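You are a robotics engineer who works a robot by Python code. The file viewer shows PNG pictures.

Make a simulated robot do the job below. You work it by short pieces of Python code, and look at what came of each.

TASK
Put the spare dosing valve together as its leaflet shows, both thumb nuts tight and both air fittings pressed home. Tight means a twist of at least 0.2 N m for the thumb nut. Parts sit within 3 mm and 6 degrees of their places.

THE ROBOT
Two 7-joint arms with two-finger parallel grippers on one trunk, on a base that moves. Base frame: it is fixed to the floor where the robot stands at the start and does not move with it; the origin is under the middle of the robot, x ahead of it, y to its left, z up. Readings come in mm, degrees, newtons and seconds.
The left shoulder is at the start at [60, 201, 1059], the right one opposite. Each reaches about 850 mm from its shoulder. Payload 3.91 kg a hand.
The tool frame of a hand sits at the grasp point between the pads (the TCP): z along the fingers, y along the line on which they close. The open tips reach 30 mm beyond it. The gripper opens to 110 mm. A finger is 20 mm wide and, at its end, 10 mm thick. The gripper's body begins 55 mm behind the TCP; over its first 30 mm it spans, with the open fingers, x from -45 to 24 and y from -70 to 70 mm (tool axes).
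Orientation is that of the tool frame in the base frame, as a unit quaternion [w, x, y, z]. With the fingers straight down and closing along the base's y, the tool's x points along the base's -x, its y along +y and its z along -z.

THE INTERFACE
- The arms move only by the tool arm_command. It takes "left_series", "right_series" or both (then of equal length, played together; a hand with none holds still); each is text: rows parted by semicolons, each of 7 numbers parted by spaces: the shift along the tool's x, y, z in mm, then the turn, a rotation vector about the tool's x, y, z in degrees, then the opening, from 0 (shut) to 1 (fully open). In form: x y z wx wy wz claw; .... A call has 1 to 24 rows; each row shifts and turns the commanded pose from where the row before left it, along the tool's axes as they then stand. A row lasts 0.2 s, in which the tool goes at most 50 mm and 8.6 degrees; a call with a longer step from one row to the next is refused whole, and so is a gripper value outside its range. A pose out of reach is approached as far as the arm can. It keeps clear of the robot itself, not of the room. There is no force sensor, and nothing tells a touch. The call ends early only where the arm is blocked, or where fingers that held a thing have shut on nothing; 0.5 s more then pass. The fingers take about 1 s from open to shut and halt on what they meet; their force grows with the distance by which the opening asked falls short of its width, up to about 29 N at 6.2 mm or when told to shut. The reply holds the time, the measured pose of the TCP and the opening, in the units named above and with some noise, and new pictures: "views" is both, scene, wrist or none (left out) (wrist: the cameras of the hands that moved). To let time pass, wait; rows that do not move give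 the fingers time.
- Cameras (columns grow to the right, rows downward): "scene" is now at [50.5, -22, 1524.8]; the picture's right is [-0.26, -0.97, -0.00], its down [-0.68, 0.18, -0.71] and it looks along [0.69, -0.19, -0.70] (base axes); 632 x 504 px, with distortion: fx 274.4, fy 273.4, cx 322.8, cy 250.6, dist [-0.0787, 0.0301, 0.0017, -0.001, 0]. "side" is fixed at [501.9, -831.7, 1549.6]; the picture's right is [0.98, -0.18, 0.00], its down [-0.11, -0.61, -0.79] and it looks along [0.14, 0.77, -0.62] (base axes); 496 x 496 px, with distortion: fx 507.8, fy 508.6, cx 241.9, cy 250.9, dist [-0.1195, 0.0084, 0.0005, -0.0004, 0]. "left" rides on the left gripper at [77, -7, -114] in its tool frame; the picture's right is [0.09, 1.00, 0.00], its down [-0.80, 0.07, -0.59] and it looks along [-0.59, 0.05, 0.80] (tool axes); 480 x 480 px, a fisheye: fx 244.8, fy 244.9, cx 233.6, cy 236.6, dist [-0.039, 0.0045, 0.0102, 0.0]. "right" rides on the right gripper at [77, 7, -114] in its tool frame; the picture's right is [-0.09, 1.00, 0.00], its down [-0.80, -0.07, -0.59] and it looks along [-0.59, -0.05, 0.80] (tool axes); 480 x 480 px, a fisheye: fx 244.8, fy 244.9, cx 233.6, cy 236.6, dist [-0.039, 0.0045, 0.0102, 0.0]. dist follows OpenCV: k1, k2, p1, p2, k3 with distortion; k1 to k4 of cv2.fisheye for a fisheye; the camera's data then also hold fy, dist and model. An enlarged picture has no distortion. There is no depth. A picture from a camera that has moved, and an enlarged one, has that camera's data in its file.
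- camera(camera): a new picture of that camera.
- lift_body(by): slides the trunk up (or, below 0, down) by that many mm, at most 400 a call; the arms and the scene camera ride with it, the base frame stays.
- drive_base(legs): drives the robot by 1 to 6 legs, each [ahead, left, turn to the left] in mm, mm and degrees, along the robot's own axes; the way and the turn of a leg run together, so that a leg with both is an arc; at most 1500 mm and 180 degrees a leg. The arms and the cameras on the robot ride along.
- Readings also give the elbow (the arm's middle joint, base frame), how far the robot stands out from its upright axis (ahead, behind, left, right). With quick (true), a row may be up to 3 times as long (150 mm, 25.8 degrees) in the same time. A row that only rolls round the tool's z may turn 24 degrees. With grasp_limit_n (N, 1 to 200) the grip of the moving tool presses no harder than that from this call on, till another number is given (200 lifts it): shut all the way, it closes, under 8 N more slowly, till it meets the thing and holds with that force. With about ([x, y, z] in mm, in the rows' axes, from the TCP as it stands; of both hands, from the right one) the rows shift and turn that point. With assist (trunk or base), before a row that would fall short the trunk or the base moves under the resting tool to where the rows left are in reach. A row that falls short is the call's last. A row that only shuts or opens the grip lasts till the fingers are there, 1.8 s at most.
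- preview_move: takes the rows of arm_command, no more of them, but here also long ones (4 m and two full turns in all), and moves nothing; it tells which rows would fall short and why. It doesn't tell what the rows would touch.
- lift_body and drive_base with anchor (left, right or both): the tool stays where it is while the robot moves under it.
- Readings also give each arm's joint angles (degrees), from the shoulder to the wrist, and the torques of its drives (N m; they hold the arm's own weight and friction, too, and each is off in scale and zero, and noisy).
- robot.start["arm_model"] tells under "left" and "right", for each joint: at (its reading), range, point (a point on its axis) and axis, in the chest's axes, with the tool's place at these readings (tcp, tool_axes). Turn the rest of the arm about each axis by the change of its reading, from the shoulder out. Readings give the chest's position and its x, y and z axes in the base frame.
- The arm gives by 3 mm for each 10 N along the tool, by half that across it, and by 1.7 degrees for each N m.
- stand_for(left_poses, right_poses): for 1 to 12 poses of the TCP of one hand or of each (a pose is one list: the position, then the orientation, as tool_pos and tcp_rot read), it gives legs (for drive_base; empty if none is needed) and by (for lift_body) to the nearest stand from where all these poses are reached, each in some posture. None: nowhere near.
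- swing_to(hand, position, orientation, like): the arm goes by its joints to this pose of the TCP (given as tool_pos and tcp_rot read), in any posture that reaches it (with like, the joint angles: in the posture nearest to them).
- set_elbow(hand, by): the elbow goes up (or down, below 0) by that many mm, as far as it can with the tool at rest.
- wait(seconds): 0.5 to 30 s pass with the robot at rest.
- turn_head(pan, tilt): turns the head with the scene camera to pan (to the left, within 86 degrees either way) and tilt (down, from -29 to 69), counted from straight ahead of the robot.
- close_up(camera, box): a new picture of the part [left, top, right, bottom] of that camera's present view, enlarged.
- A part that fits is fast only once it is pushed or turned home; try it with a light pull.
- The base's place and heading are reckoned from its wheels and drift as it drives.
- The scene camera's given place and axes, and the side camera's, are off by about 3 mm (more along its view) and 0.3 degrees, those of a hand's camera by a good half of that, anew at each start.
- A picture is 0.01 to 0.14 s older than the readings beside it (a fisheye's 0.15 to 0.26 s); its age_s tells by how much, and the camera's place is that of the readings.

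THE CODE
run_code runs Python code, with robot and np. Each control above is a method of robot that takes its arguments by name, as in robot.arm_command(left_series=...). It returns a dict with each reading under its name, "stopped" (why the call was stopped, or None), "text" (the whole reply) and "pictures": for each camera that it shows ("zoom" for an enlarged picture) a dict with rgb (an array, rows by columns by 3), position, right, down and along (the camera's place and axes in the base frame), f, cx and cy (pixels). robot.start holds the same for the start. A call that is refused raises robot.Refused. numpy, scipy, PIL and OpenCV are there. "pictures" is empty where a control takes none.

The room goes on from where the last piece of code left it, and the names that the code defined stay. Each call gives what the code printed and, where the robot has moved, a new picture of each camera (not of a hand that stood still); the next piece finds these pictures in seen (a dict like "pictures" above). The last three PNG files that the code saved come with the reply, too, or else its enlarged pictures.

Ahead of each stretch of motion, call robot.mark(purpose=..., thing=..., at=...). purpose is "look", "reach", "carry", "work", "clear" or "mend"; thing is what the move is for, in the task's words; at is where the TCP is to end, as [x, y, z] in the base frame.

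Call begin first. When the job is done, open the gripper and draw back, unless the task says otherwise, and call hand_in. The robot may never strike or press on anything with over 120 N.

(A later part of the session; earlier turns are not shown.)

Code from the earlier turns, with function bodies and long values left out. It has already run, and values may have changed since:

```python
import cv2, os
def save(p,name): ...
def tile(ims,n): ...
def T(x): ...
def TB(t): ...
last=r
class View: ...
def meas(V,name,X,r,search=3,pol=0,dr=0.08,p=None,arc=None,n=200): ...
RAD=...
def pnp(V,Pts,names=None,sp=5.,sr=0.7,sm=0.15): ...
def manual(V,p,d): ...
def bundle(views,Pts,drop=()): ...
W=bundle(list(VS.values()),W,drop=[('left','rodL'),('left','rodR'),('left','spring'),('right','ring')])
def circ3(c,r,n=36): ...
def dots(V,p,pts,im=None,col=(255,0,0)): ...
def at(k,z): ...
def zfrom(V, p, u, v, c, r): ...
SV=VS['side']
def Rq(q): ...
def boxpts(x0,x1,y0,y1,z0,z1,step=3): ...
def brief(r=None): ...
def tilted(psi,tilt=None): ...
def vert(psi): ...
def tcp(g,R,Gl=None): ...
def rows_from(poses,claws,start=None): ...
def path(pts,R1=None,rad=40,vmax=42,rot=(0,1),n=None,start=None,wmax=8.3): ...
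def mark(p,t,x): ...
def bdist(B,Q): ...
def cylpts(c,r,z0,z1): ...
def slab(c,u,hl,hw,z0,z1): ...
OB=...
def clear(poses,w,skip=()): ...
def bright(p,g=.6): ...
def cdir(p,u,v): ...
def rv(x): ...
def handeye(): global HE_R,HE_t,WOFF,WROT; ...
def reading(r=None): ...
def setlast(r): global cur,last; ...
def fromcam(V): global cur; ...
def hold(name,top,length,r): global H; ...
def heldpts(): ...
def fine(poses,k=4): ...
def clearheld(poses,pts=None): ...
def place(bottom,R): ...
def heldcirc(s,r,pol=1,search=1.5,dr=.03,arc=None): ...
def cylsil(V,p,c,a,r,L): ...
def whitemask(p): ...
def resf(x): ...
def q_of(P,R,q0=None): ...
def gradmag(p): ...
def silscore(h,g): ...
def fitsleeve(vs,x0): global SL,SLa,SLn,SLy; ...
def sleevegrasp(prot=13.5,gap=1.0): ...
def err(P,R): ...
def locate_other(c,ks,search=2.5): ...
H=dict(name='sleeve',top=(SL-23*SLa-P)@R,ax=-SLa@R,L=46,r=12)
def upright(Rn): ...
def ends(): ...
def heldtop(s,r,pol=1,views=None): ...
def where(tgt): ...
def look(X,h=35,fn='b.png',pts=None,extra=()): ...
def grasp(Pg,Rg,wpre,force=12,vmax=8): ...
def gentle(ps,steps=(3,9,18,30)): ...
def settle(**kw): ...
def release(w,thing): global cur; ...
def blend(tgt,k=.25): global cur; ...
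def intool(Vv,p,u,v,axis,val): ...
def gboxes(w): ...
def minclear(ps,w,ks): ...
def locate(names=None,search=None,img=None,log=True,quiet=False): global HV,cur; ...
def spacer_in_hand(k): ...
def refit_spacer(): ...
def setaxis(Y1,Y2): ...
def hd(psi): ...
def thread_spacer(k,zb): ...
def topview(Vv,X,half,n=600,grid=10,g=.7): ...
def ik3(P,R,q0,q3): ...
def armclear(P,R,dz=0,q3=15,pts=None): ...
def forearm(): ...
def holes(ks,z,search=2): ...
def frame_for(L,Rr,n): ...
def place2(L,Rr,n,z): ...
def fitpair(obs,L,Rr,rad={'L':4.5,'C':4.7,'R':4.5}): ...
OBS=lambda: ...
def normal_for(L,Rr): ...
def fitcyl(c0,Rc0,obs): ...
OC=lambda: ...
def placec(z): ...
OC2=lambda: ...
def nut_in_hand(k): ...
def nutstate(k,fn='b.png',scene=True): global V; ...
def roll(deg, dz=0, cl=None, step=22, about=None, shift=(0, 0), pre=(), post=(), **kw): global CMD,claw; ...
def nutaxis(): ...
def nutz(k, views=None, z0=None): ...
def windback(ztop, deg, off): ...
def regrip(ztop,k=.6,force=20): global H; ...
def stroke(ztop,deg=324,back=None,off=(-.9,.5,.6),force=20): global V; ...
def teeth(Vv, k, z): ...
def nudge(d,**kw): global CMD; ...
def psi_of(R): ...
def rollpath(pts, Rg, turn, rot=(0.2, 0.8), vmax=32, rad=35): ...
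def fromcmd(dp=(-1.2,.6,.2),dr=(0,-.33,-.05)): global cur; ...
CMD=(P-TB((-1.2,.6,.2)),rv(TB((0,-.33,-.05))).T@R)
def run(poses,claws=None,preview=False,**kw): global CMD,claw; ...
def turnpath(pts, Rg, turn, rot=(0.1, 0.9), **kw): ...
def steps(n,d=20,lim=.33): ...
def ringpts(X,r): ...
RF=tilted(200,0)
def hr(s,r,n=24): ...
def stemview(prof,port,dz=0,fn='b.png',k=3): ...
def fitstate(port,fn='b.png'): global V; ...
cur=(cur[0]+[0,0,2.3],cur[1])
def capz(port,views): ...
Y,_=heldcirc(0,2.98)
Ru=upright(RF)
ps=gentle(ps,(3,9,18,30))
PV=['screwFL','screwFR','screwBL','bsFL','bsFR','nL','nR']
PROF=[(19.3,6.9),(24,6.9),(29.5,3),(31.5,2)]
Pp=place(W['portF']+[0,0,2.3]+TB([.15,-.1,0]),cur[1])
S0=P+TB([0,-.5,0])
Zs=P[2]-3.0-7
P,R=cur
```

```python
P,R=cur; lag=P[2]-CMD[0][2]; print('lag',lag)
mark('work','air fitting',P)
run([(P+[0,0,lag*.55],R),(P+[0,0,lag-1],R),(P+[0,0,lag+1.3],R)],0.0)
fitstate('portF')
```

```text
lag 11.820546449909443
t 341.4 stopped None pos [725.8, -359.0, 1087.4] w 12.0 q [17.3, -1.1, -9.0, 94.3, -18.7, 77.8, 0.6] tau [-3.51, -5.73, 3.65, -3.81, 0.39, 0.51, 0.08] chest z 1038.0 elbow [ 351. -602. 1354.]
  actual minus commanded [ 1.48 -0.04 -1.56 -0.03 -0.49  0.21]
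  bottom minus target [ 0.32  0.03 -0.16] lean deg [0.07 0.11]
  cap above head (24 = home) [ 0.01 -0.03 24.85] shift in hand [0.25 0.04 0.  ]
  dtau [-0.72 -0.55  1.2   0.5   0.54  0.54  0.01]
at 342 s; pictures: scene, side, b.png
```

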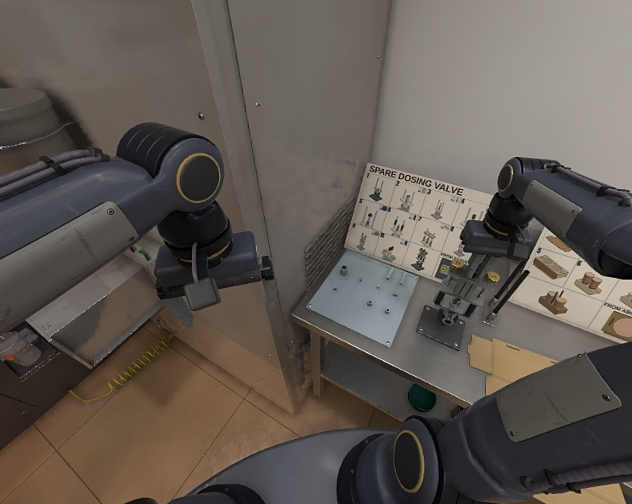

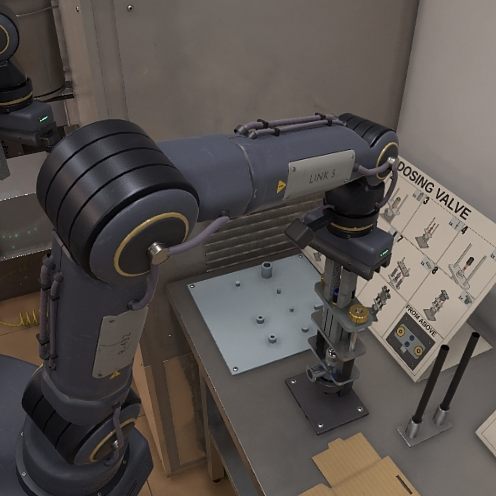

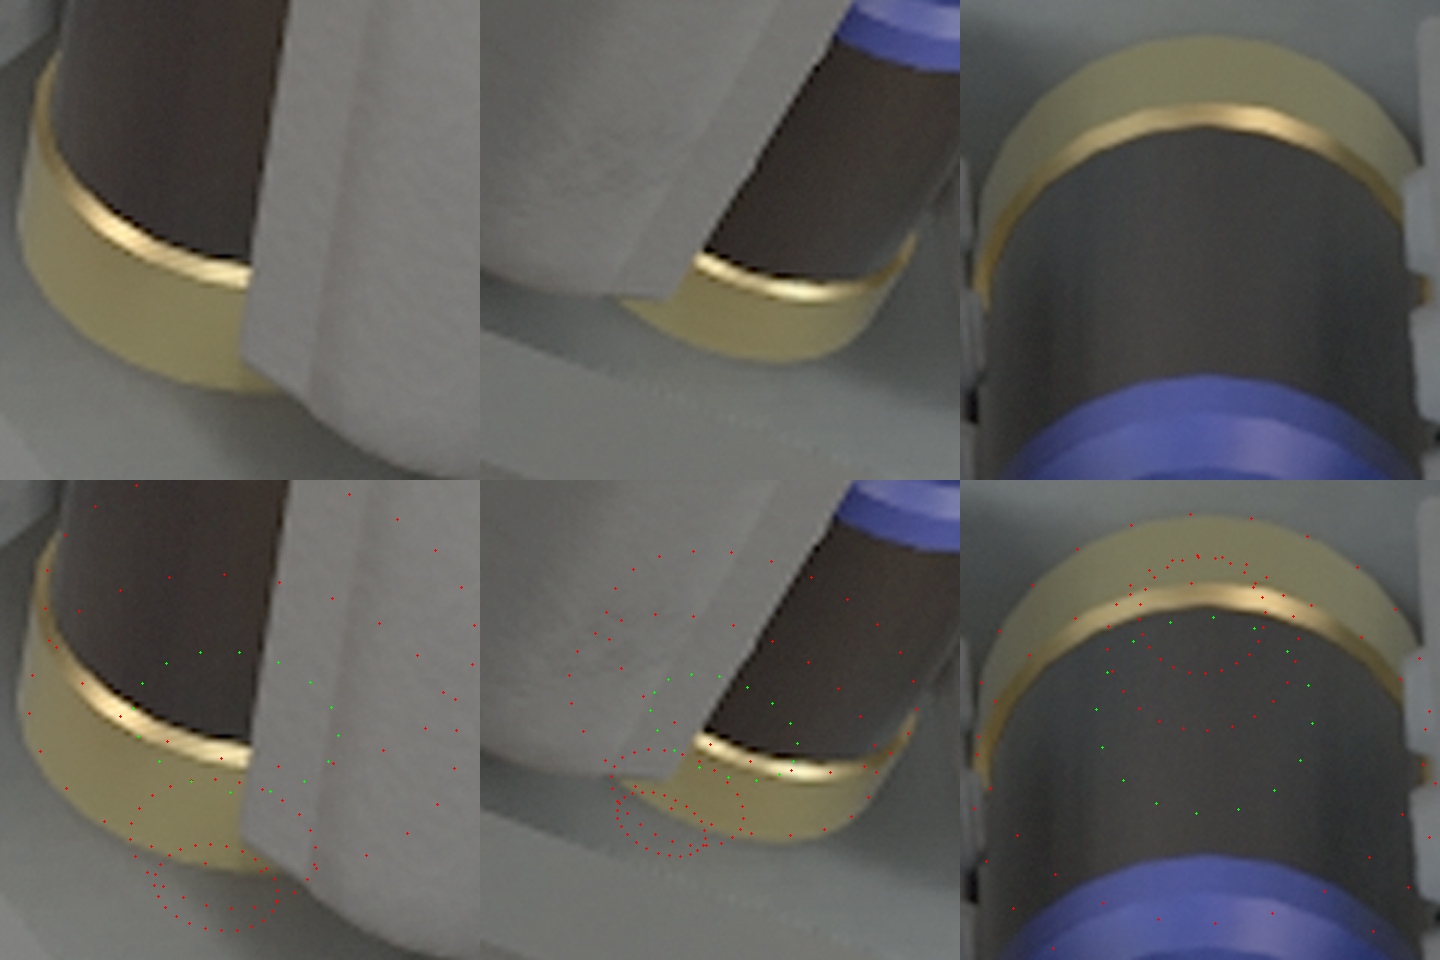

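```python
P,R=cur; mark('clear','air fitting',P); Q=P+TB([.6,0,-2.6])
run([(Q,R),(Q,R),(Q,R)],[0,0,20/110]); cur=(P,R)
V=settle(names=PV,search=3); print(T(cur[0]-W['portF']))
CV=locate_other('scene',['screwFL','screwFR','screwBL','screwBR','bsBL','bsBR','bsFL','bsFR'],3)
ims=capz('portF',[HV,CV])+capz('portF',[SV])
def collars(ports=('portF','portB'),views=None,h=22):
    out=[]; pts2=np.vstack([ringpts(W[k],6.9) for k in ports]+[ringpts(W[k]+[0,0,24],3) for k in ports])
    for Vv in views or (SV,CV):
        p=Vv.shot(at('bore',1063),h); out.append(cv2.resize(dots(Vv,p,pts2,im=bright(p,.7)),None,fx=1.5,fy=1.5,interpolation=cv2.INTER_CUBIC))
    save(tile(out,2),'b.png')
collars(); save(tile(ims,3),'c.png')
```

```text
t 343.4 stopped None pos [723.9, -356.9, 1084.8] w 20.2 q [17.3, -1.0, -9.0, 94.7, -18.7, 77.4, 0.8] tau [-2.74, -4.79, 2.31, -4.24, -0.12, 0.03, 0.07] chest z 1037.4 elbow [ 351. -602. 1354.]
  locate 4 pts, worst 0.01 dropped ['nR'] minus reading [-3.2  -0.51  1.3 ] [ 0.05  0.06 -0.18]
  actual minus commanded [-0.37  0.95 -0.47 -0.03 -0.52  0.21]
[-0.87  1.14 34.27]
scene [ 0.07 -0.32  0.05  0.02  0.01  0.02] {'screwFL': 0.02, 'screwFR': 0.02, 'screwBL': 0.01, 'screwBR': 0.03, 'bsBL': 0.03, 'bsBR': 0.0, 'bsFL': 0.01, 'bsFR': 0.01}
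  portF right cap above head [ 0.01 -0.04 24.63] r 3.0 score 0.93
  portF scene cap above head [-0.02 -0.09 24.12] r 3.02 score 0.69
   stereo [ 0.31 -0.04 23.96] [0.13, 0.13]
  portF side cap above head [-0.16  0.13 24.29] r 2.76 score 0.72
at 344 s; pictures: scene, right, side, b.png, c.png
```

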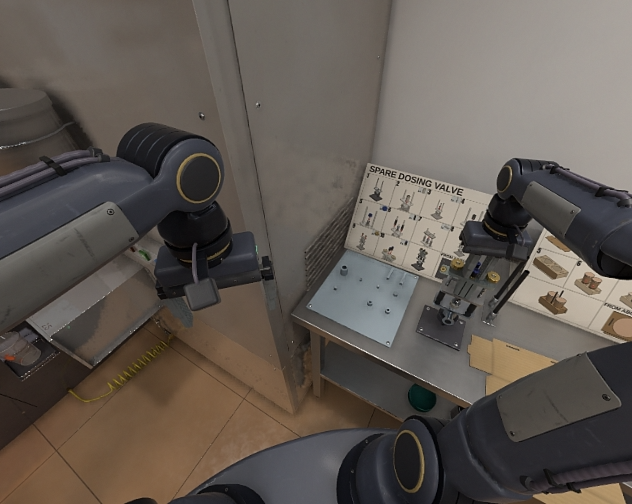

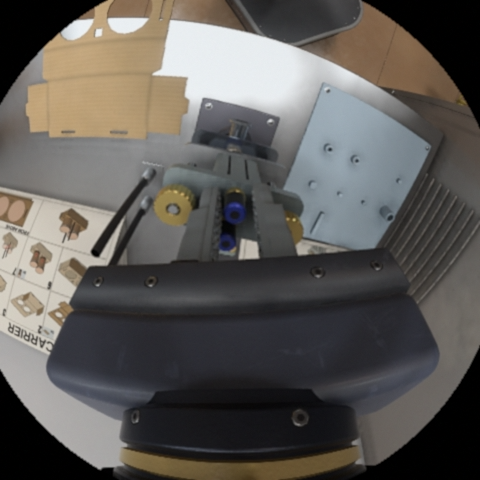

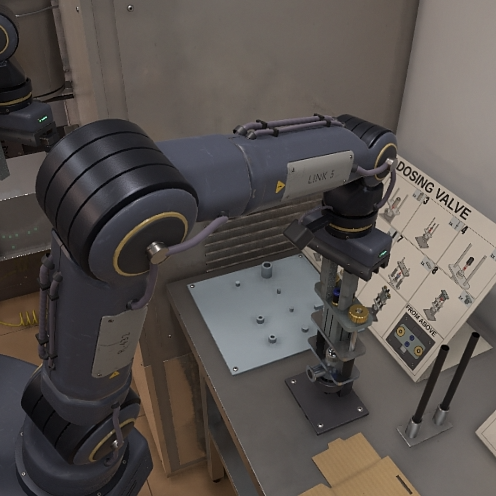

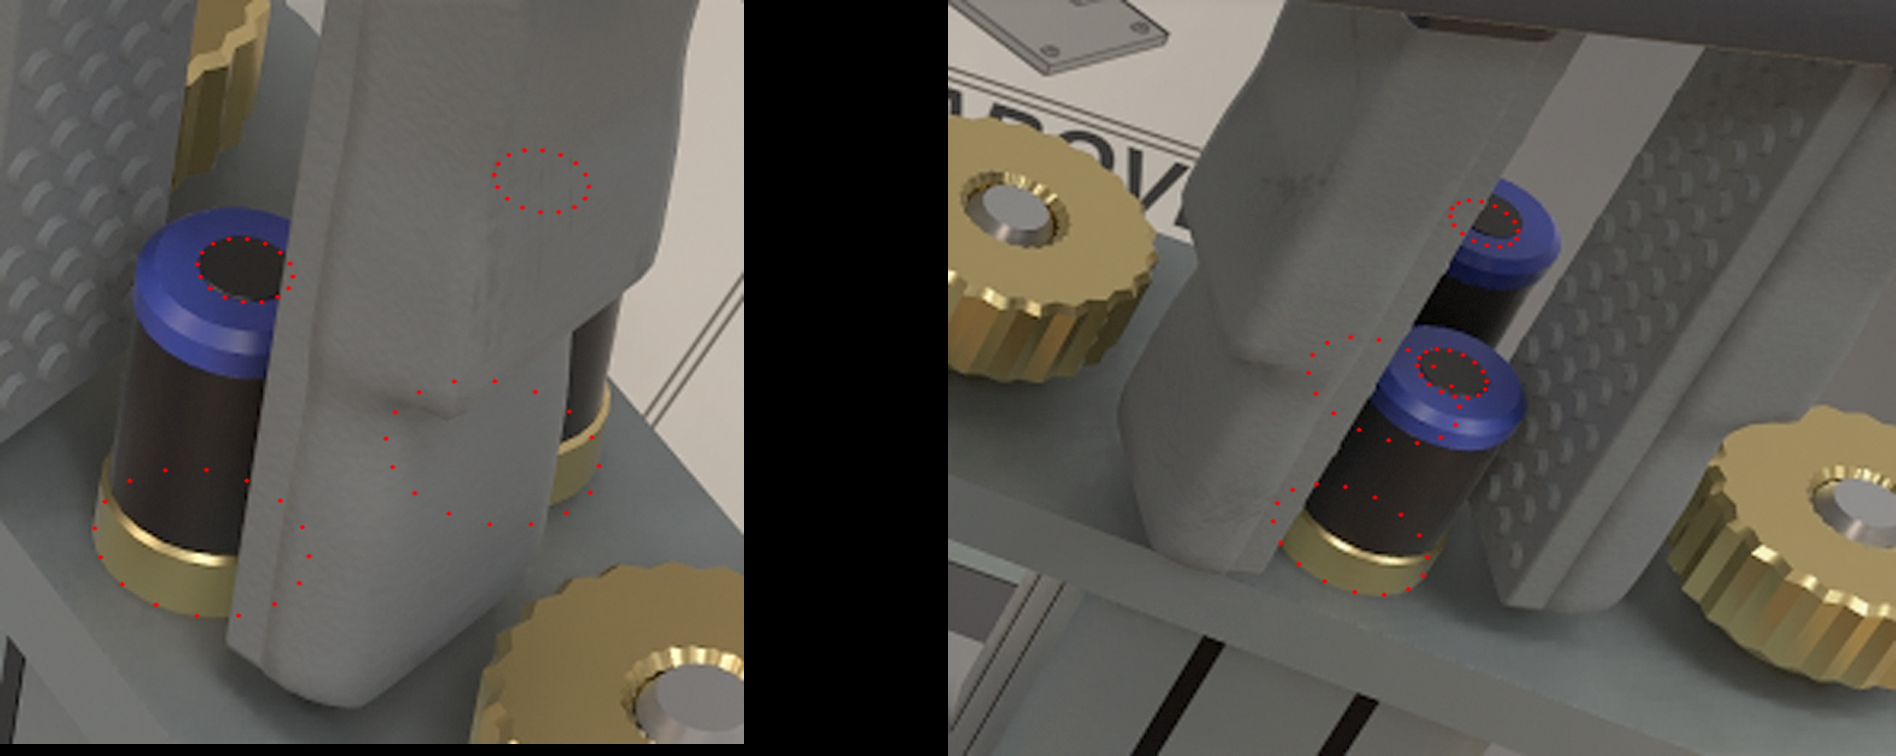

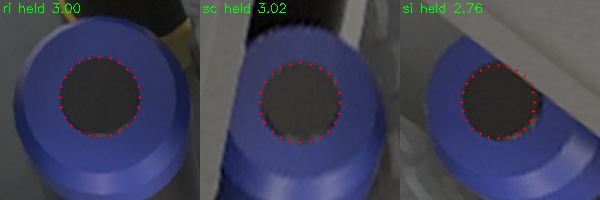

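```python
W['capF']=W['portF']+[0,0,24.1]; RAD['capF']=(3.0,1)
OB['capF']=np.vstack([ringpts(W['portF']+[0,0,z],6.8) for z in np.linspace(0,24,9)])
P,R=cur; Pg=W['portB']+[0,0,25.3+12.6]
ps=path([at(P,1117),at(Pg,1117),Pg],RF,rad=9,vmax=13)
clear(fine(ps),21); print(len(ps),[np.round(T(p-at('bore',0))).tolist() for p,_ in ps])
mark('mend','air fitting',Pg); run(ps,20/110)
PV=['screwFL','screwFR','screwBL','bsFL','bsFR','capF','nR']
V=settle(names=PV,search=3,img='c.png'); err(Pg,RF)
capz('portB',[HV,CV]); capz('portF',[SV,CV]); collars()
```

```text
clearance {'capF': 2.4, 'capB': 3.6, 'nutL': 3.9, 'nutR': 4.0, 'head': 4.9, 'rodL': 13.1}
8 [[-12.0, 1.0, 1090.0], [-12.0, 1.0, 1099.0], [-11.0, 1.0, 1111.0], [-2.0, 0.0, 1117.0], [9.0, -0.0, 1114.0], [11.0, -0.0, 1103.0], [11.0, -0.0, 1094.0], [11.0, -0.0, 1090.0]]
t 345.8 stopped None pos [747.6, -354.2, 1087.3] w 20.2 q [18.2, 2.6, -9.8, 89.4, -17.7, 78.8, -1.4] tau [-2.9, -5.87, 2.02, -4.27, -0.11, -0.06, 0.07] chest z 1037.3 elbow [ 370. -591. 1354.]
  locate 6 pts, worst 0.03 dropped ['nR'] minus reading [-4.17  0.63  2.3 ] [ 0.04 -0.17 -0.28]
  actual minus commanded [-0.58  1.46  0.01 -0.11 -0.7   0.08]
  pose error [-0.18  0.43  0.27] [-0.07 -0.18 -0.13]
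  portB right cap above head [-0.05  0.18 25.17] r 3.04 score 0.94
  portB scene cap above head [ 0.    0.   25.16] r 3.03 score 0.7
   stereo [-0.22  0.1  25.39] [0.06, 0.06]
  portF side cap above head [ 0.05 -0.03 24.19] r 2.97 score 1.1
  portF scene cap above head [-0.02 -0.09 24.14] r 2.96 score 0.97
   stereo [-0.01 -0.08 24.19] [0.05, 0.05]
at 346 s; pictures: scene, right, side, c.png, b.png
```

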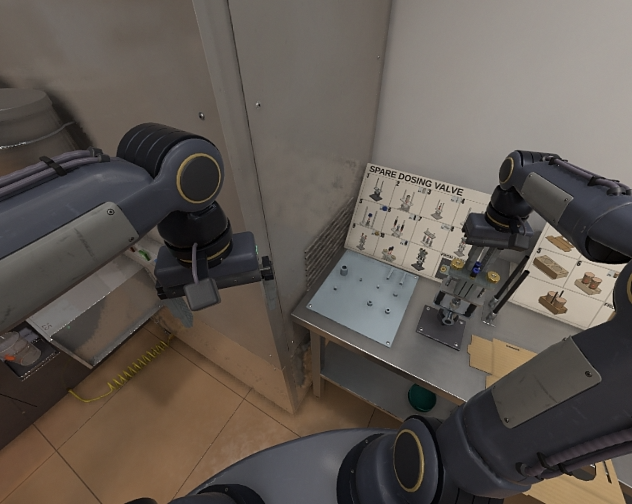

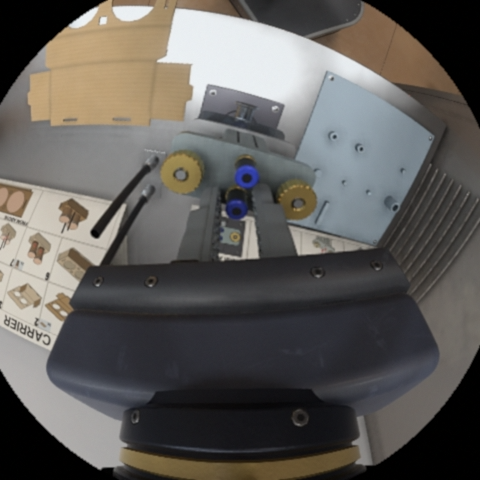

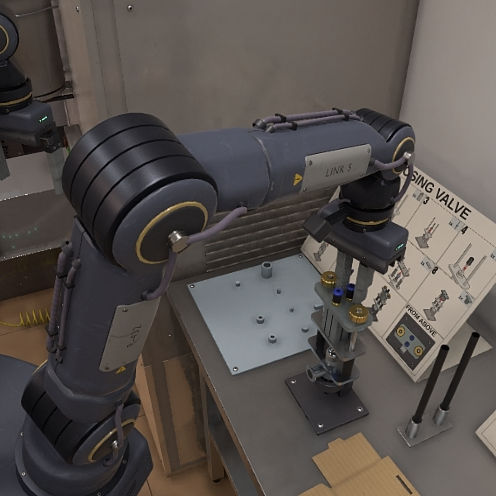

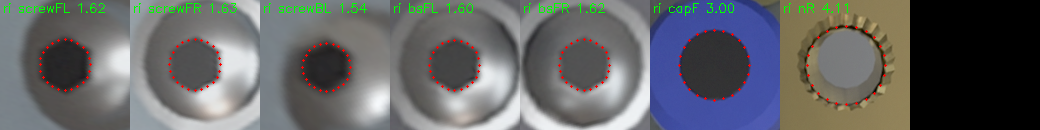

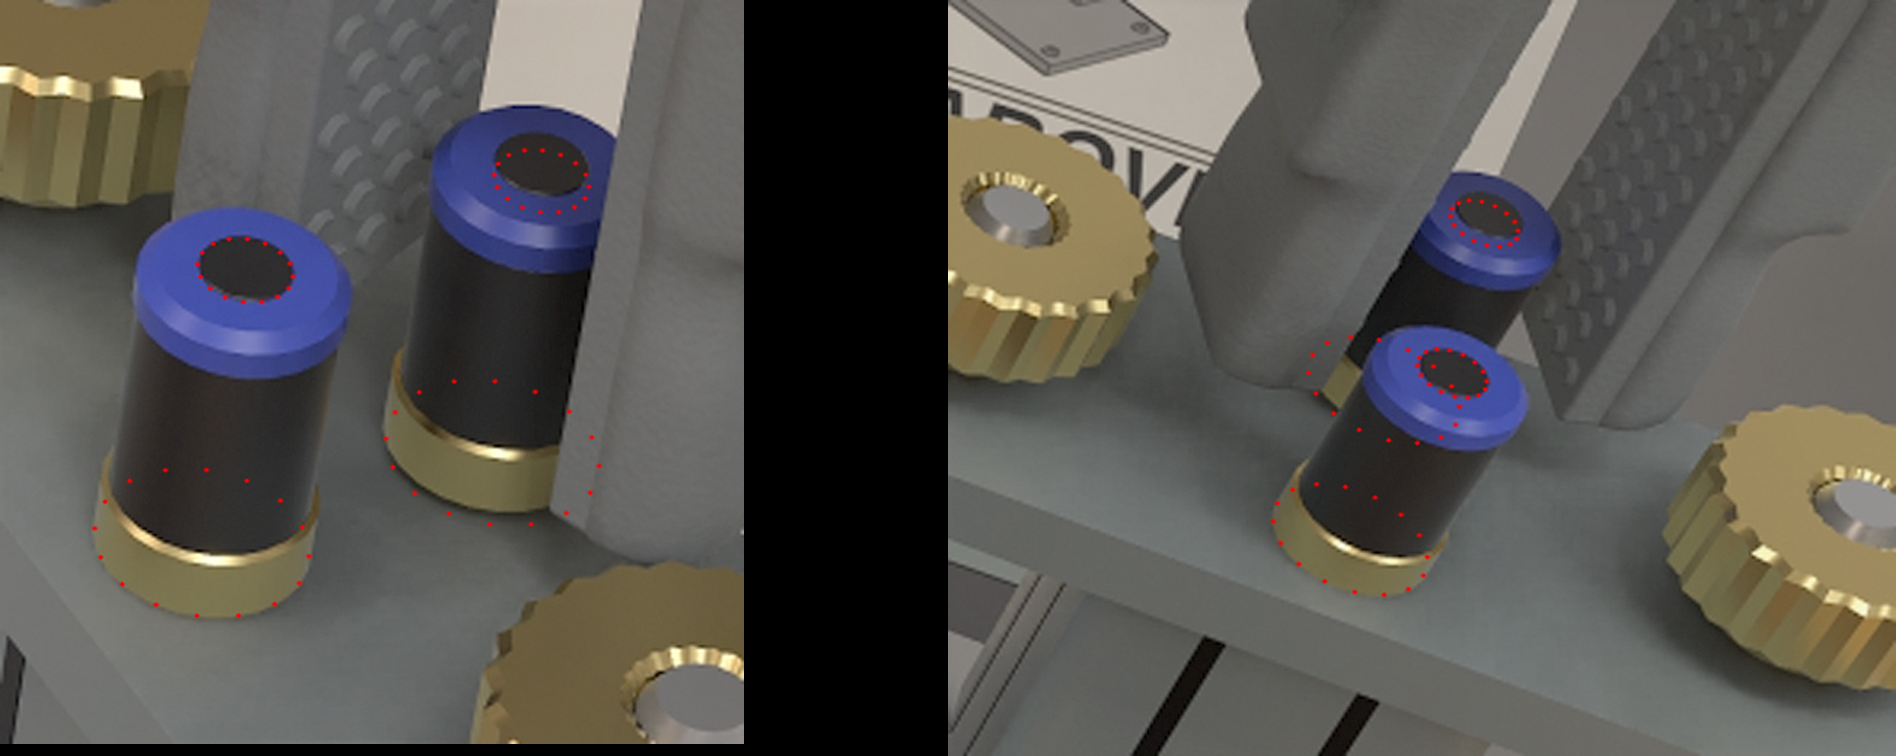

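```python
PV=['screwFL','screwFR','screwBL','bsFL','bsFR','capF']; W['capF']=W['portF']+TB([0,-.08,24.19])
P,R=cur; mark('mend','air fitting',P+[0,0,13])
run([(P,R)],0.0,grasp_limit_n=200); cur=(P,R)
V=locate(names=PV,search=3); hold('capB',W['portB']+[0,0,25.35],31,6.5)
Y,_=heldcirc(0,2.98); P,R=cur; H['top']=(Y-P)@R; print(H)
run([(P+[0,0,s],R) for s in (3,8,13)],0.0)
V=settle(names=PV,search=3); where(W['portB']); heldcirc(0,2.98); stemview(PROF,W['portB'])
```

```text
t 347.1 stopped None pos [747.1, -354.7, 1089.4] w 12.3 q [18.2, 2.5, -9.8, 89.4, -17.7, 78.9, -1.5] tau [-2.77, -5.78, 1.99, -4.34, -0.08, -0.02, 0.05] chest z 1037.4 elbow [ 369. -594. 1353.]
  locate 5 pts, worst 0.01 dropped ['screwBL'] minus reading [-3.96  0.28  0.71] [ 0.05 -0.09 -0.29]
  held circle at 0 shift [ 0.08 -0.36  0.  ] r 3.03
{'name': 'capB', 'top': array([-0.53, -0.11, 12.93]), 'ax': array([-0., -0., -1.]), 'L': 31, 'r': 6.5}
t 348.0 stopped None pos [748.0, -355.0, 1101.4] w 12.3 q [17.8, 2.2, -9.6, 87.5, -17.7, 81.2, -1.6] tau [-2.79, -5.8, 2.02, -4.47, -0.04, 0.04, 0.0] chest z 1037.4 elbow [ 368. -595. 1352.]
  locate 6 pts, worst 0.06 dropped [] minus reading [-3.97  0.59  1.01] [ 0.06 -0.08 -0.26]
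  actual minus commanded [-0.13  0.35 -0.78 -0.09 -0.61  0.1 ]
  bottom minus target [ 0.97 -0.63  6.45] lean deg [ 0.   -0.01]
  held circle at 0 shift [-0.04  0.03  0.  ] r 3.04
at 349 s; pictures: scene, right, side, b.png
```

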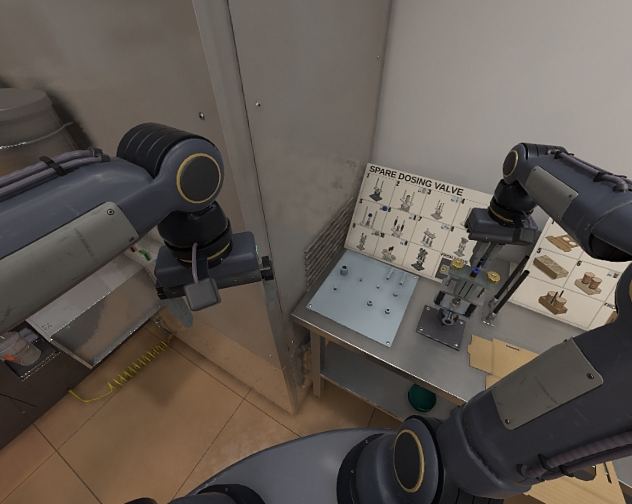

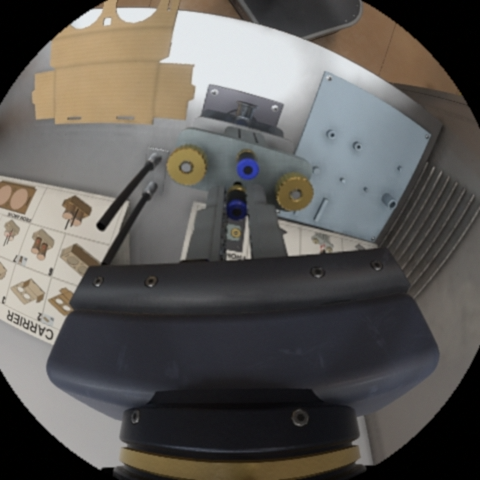

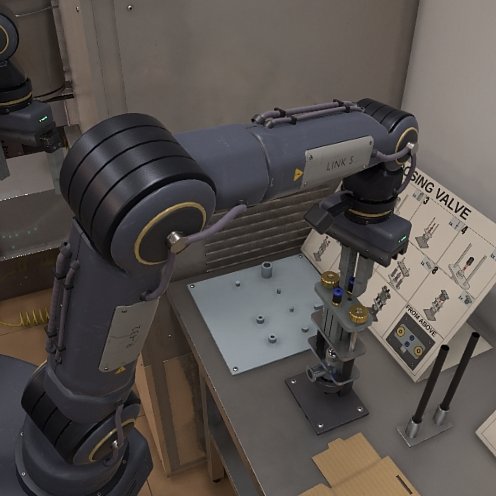

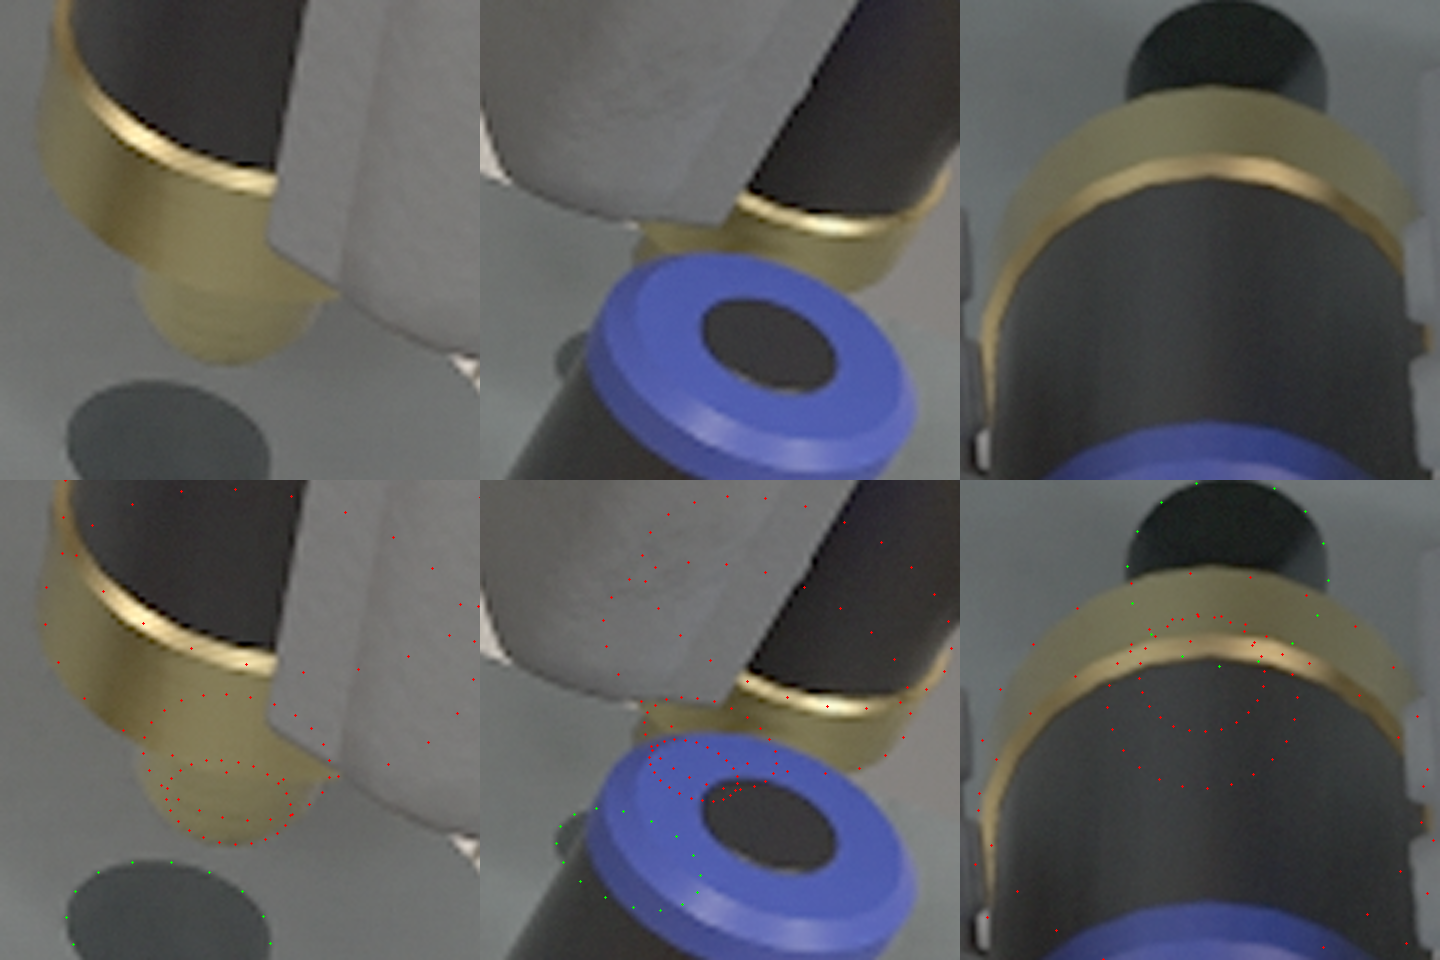

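```python
P,R=cur; S0=P+TB([-.3,0,0]); Zs=P[2]-6.45-7
mark('work','air fitting',at(S0,Zs))
tau0=np.array(last['right_joint torques'])
run([(S0-[0,0,d],R) for d in (3.5,6.5,9,12)]+[(at(S0,Zs-1),R)],0.0)
fitstate('portB',None)
P,R=cur
if P[2]-Zs<3:
    run([(P-[0,0,4],R),(P-[0,0,8],R),(P-[0,0,12],R)],0.0)
    fitstate('portB')
```

```text
t 349.8 stopped None pos [746.4, -353.9, 1088.5] w 12.3 q [18.1, 2.6, -9.9, 89.4, -17.7, 78.8, -1.5] tau [-2.7, -4.75, 1.84, -3.3, -0.04, -0.03, 0.07] chest z 1037.4 elbow [ 369. -589. 1356.]
  actual minus commanded [-0.29  1.04  1.29 -0.11 -0.7   0.07]
  bottom minus target [0.42 0.06 1.07] lean deg [-0.09  0.01]
  cap above head (24 = home) [ 0.   -0.   25.72] shift in hand [0.   0.04 0.  ]
  dtau [ 0.1   0.69 -0.24  0.76  0.09  0.   -0.01]
t 351.1 stopped None pos [746.9, -354.2, 1086.5] w 12.3 q [18.3, 2.5, -10.0, 89.8, -17.6, 77.9, -1.6] tau [-0.46, 0.77, -1.5, 2.18, 0.09, -0.07, 0.03] chest z 1038.7 elbow [ 370. -592. 1357.]
  actual minus commanded [-0.68  0.76 12.25  0.11 -1.23  0.03]
  bottom minus target [ 0.28 -0.03  0.04] lean deg [-0.62 -0.21]
  cap above head (24 = home) [ 0.01 -0.05 24.12] shift in hand [0.11 0.11 0.  ]
  dtau [ 2.03  6.61 -3.24  6.14  0.08 -0.03  0.  ]
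at 352 s; pictures: scene, right, side, b.png
```

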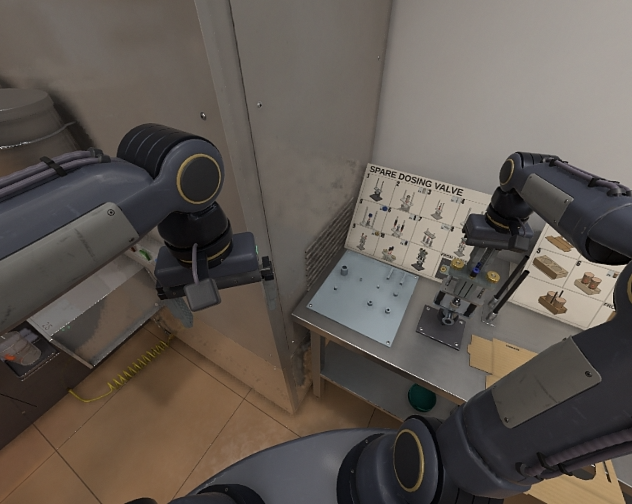

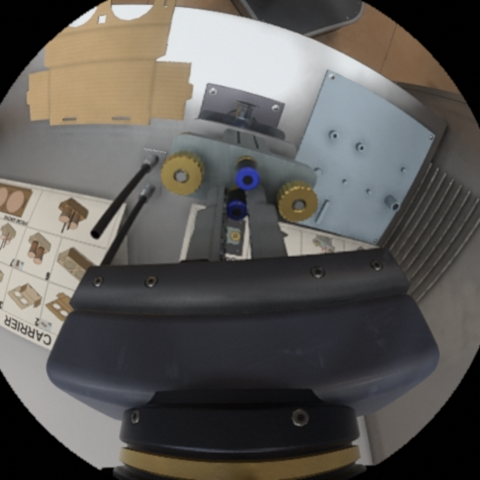

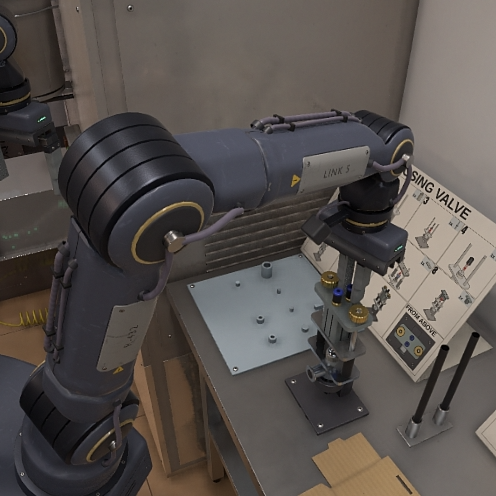

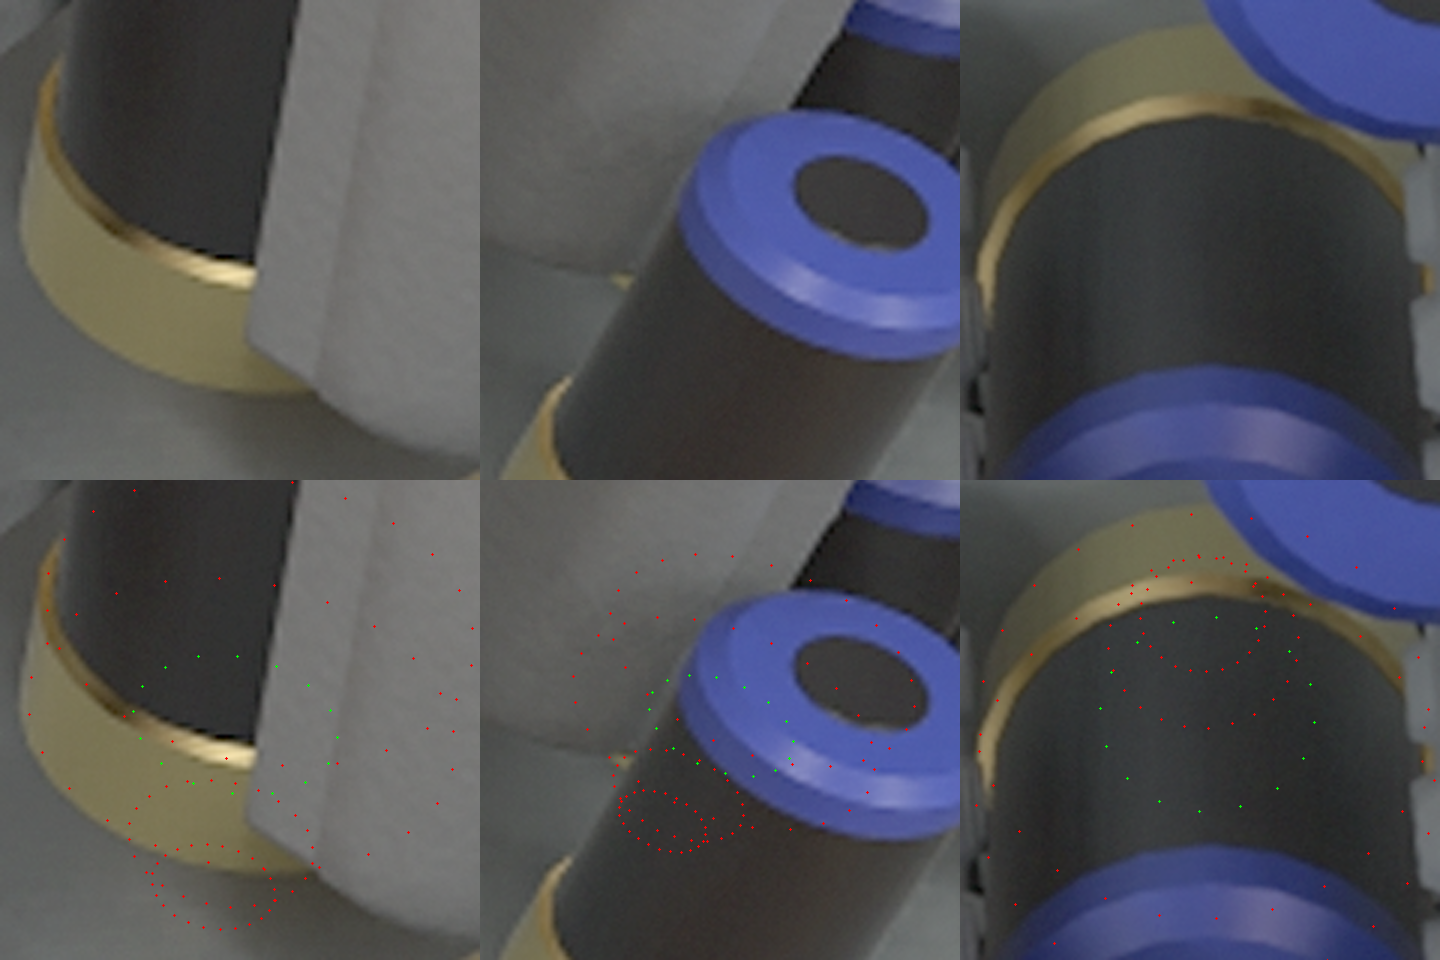

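```python
P,R=cur; lag=P[2]-CMD[0][2]; z0=P[2]
mark('work','air fitting',P)
run([(P+[0,0,lag*.55],R),(P+[0,0,lag-1],R),(P+[0,0,lag+1.3],R)],0.0)
fitstate('portB',None)
P,R=cur
if P[2]-z0<.3:
    mark('clear','air fitting',P); Q=P+TB([0,0,-2.6])
    run([(Q,R),(Q,R),(Q,R)],[0,0,20/110]); cur=(P,R)
    V=settle(names=PV,search=3); print(T(cur[0]-W['portB']))
    CV=locate_other('scene',['screwFL','screwFR','screwBL','screwBR','bsBL','bsBR','bsFL','bsFR'],3)
    capz('portB',[SV,CV]); capz('portF',[SV,CV]); collars()
```

```text
t 352.4 stopped None pos [747.2, -354.2, 1086.5] w 12.3 q [18.2, 2.5, -9.9, 89.5, -17.6, 78.7, -1.6] tau [-3.04, -6.87, 2.21, -6.27, -0.34, -0.13, 0.01] chest z 1039.0 elbow [ 371. -592. 1353.]
  actual minus commanded [-0.68  0.73 -1.29 -0.01 -0.61  0.05]
  bottom minus target [ 0.11 -0.12  0.04] lean deg [ 0.   -0.09]
  cap above head (24 = home) [ 0.03 -0.11 24.25] shift in hand [0.04 0.09 0.  ]
  dtau [-0.22 -1.47  0.21 -1.94 -0.33 -0.29 -0.01]
t 354.2 stopped None pos [748.1, -354.7, 1086.5] w 20.2 q [18.2, 2.7, -10.0, 89.6, -17.6, 78.5, -1.7] tau [-2.8, -5.72, 2.04, -4.25, -0.08, -0.01, 0.05] chest z 1039.3 elbow [ 370. -590. 1355.]
  locate 6 pts, worst 0.03 dropped [] minus reading [-4.37  0.31  1.38] [ 0.12 -0.07 -0.3 ]
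  actual minus commanded [-0.19  0.51  0.39 -0.03 -0.59  0.06]
[ 0.01 -0.48 36.06]
scene [-0.04 -0.3   0.07  0.01  0.01  0.02] {'screwFL': 0.02, 'screwFR': 0.04, 'screwBL': 0.01, 'screwBR': 0.02, 'bsBL': 0.01, 'bsBR': 0.02, 'bsFL': 0.03, 'bsFR': 0.03}
  portB side cap above head [ 0.06 -0.05 24.17] r 2.99 score 0.84
  portB scene cap above head [-0.02 -0.08 24.15] r 3.02 score 0.7
   stereo [ 0.02 -0.08 24.17] [0.04, 0.04]
  portF side cap above head [ 0.03 -0.03 24.22] r 2.96 score 1.08
  portF scene cap above head [-0.01 -0.04 24.2 ] r 2.96 score 0.96
   stereo [ 0.02 -0.03 24.2 ] [0.02, 0.02]
at 355 s; pictures: scene, right, side, b.png
```

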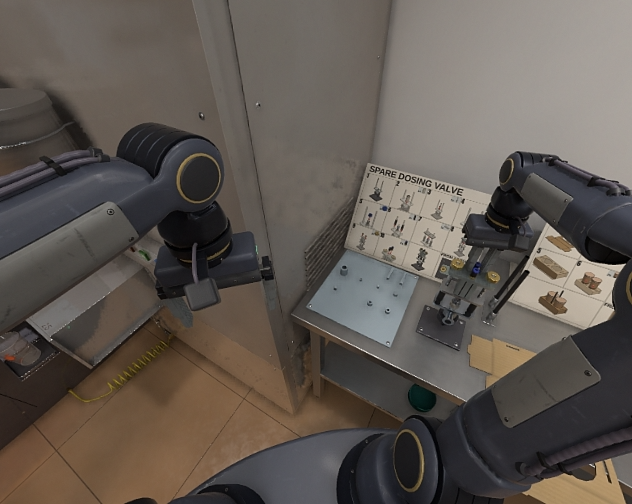

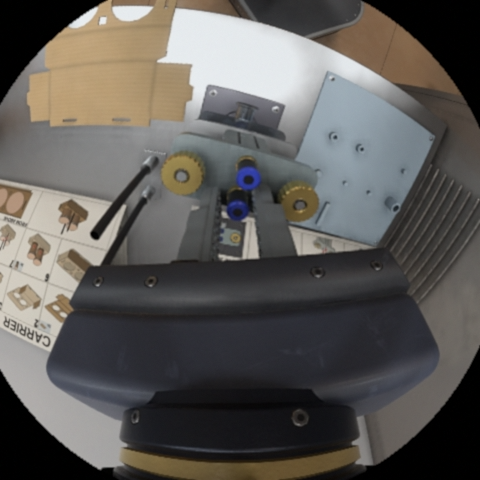

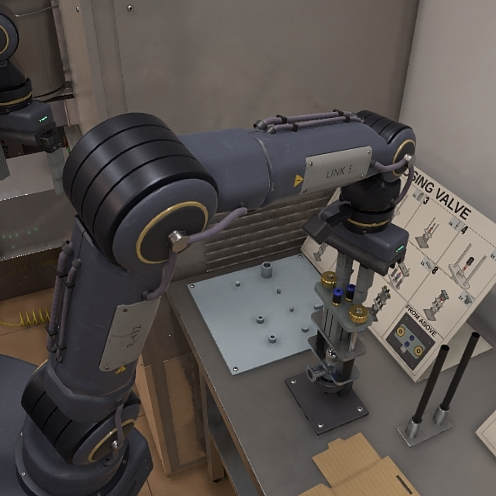

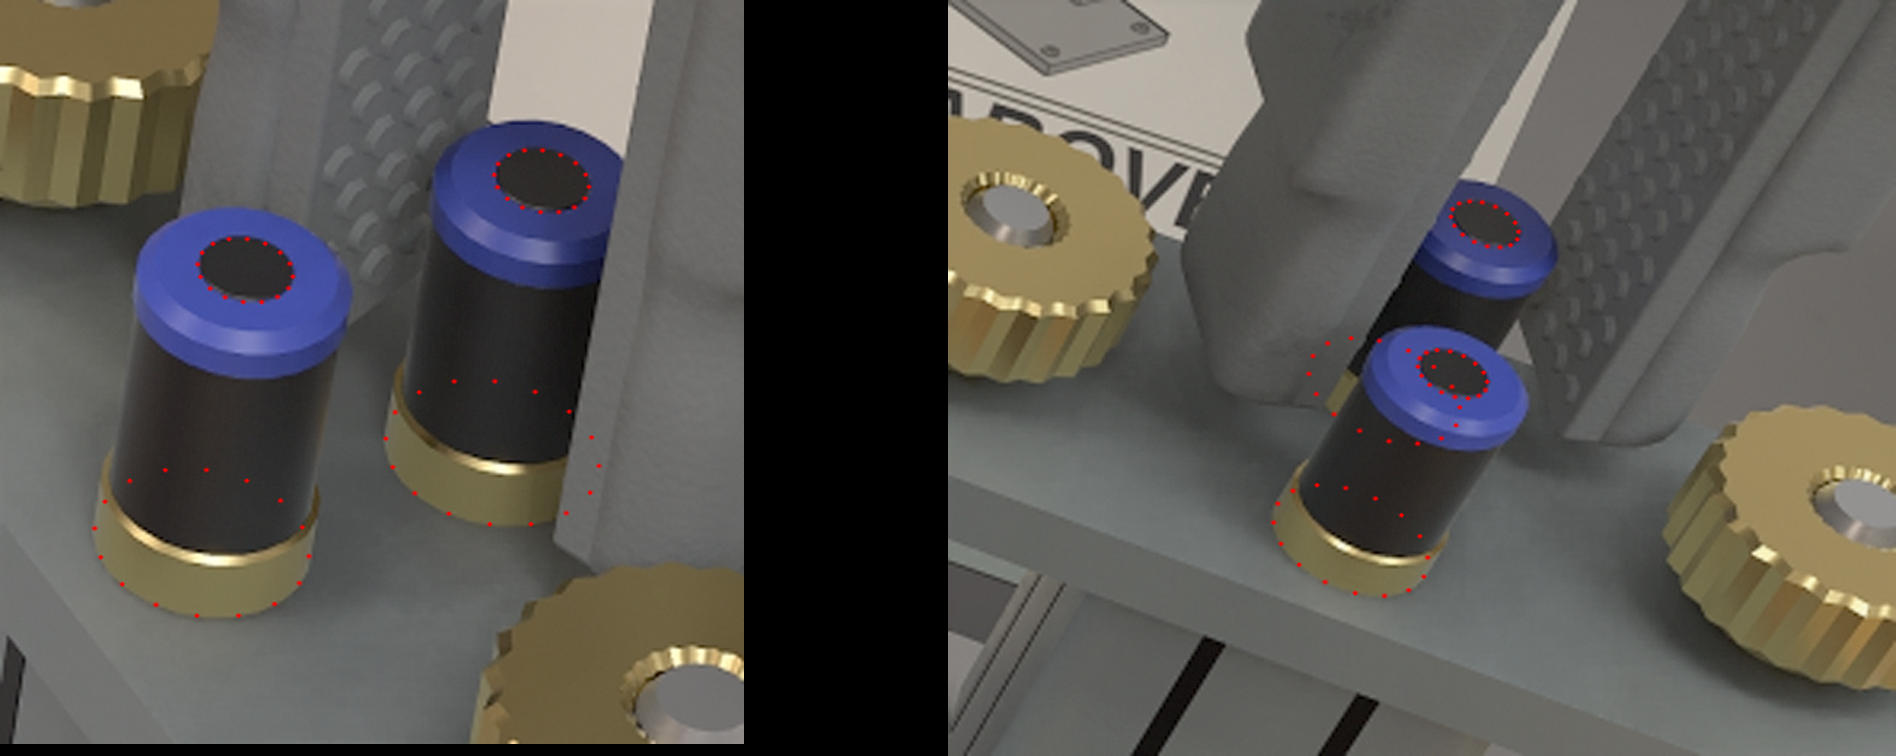

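```python
P,R=cur; pre=[(P+[0,0,s],R) for s in (5,15,28)]
Pe=at(P,1195)+TB([-90,-45,0])
ps=pre+path([at(P,1165),Pe],R,rad=30,start=pre[-1])
ws=np.interp(np.arange(len(ps)),[0,3,len(ps)-1],[20,20,110])
print(len(ps)); run(ps,list(ws/110),preview=True)
txt=robot.preview_move(right_series='; '.join(rows_from(ps,list(ws/110))))['text']
if 'every row' in txt:
    mark('clear','dosing valve',Pe); run(ps,list(ws/110)); setlast(robot.wait(seconds=2))
    capz('portB',[SV]); capz('portF',[SV])
    print('R',nutz('rodR',(SV,),1067.5), teeth(SV,'rodR',1067.5),'L',nutz('rodL',(SV,),1067.8), teeth(SV,'rodL',1067.85), last['right_grip_width'])
    save(tile([bright(SV.shot(at('bore',950),120),.75),bright(SV.shot(at('bore',1040),55),.75),bright(CV.shot(at('bore',950),130),.75),bright(SV.shot(at('bore',930),55),.7)],2),'b.png')
```

```text
9
9 every row is in reach
t 357.1 stopped None pos [667.1, -416.7, 1193.3] w 110.0 q [17.9, -15.2, -4.1, 88.8, -19.9, 97.8, -1.8] tau [-1.56, -2.05, 2.0, -4.52, -0.03, 0.05, 0.04] chest z 1039.5 elbow [ 274. -639. 1356.]
  portB side cap above head [ 0.02 -0.02 24.16] r 2.97 score 0.79
  portF side cap above head [ 0.04 -0.03 24.16] r 2.99 score 1.15
R [1067.51] (24, 5.6) L [1067.93] (24, 5.9) 110.0
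at 359 s; pictures: scene, right, side, b.png
```

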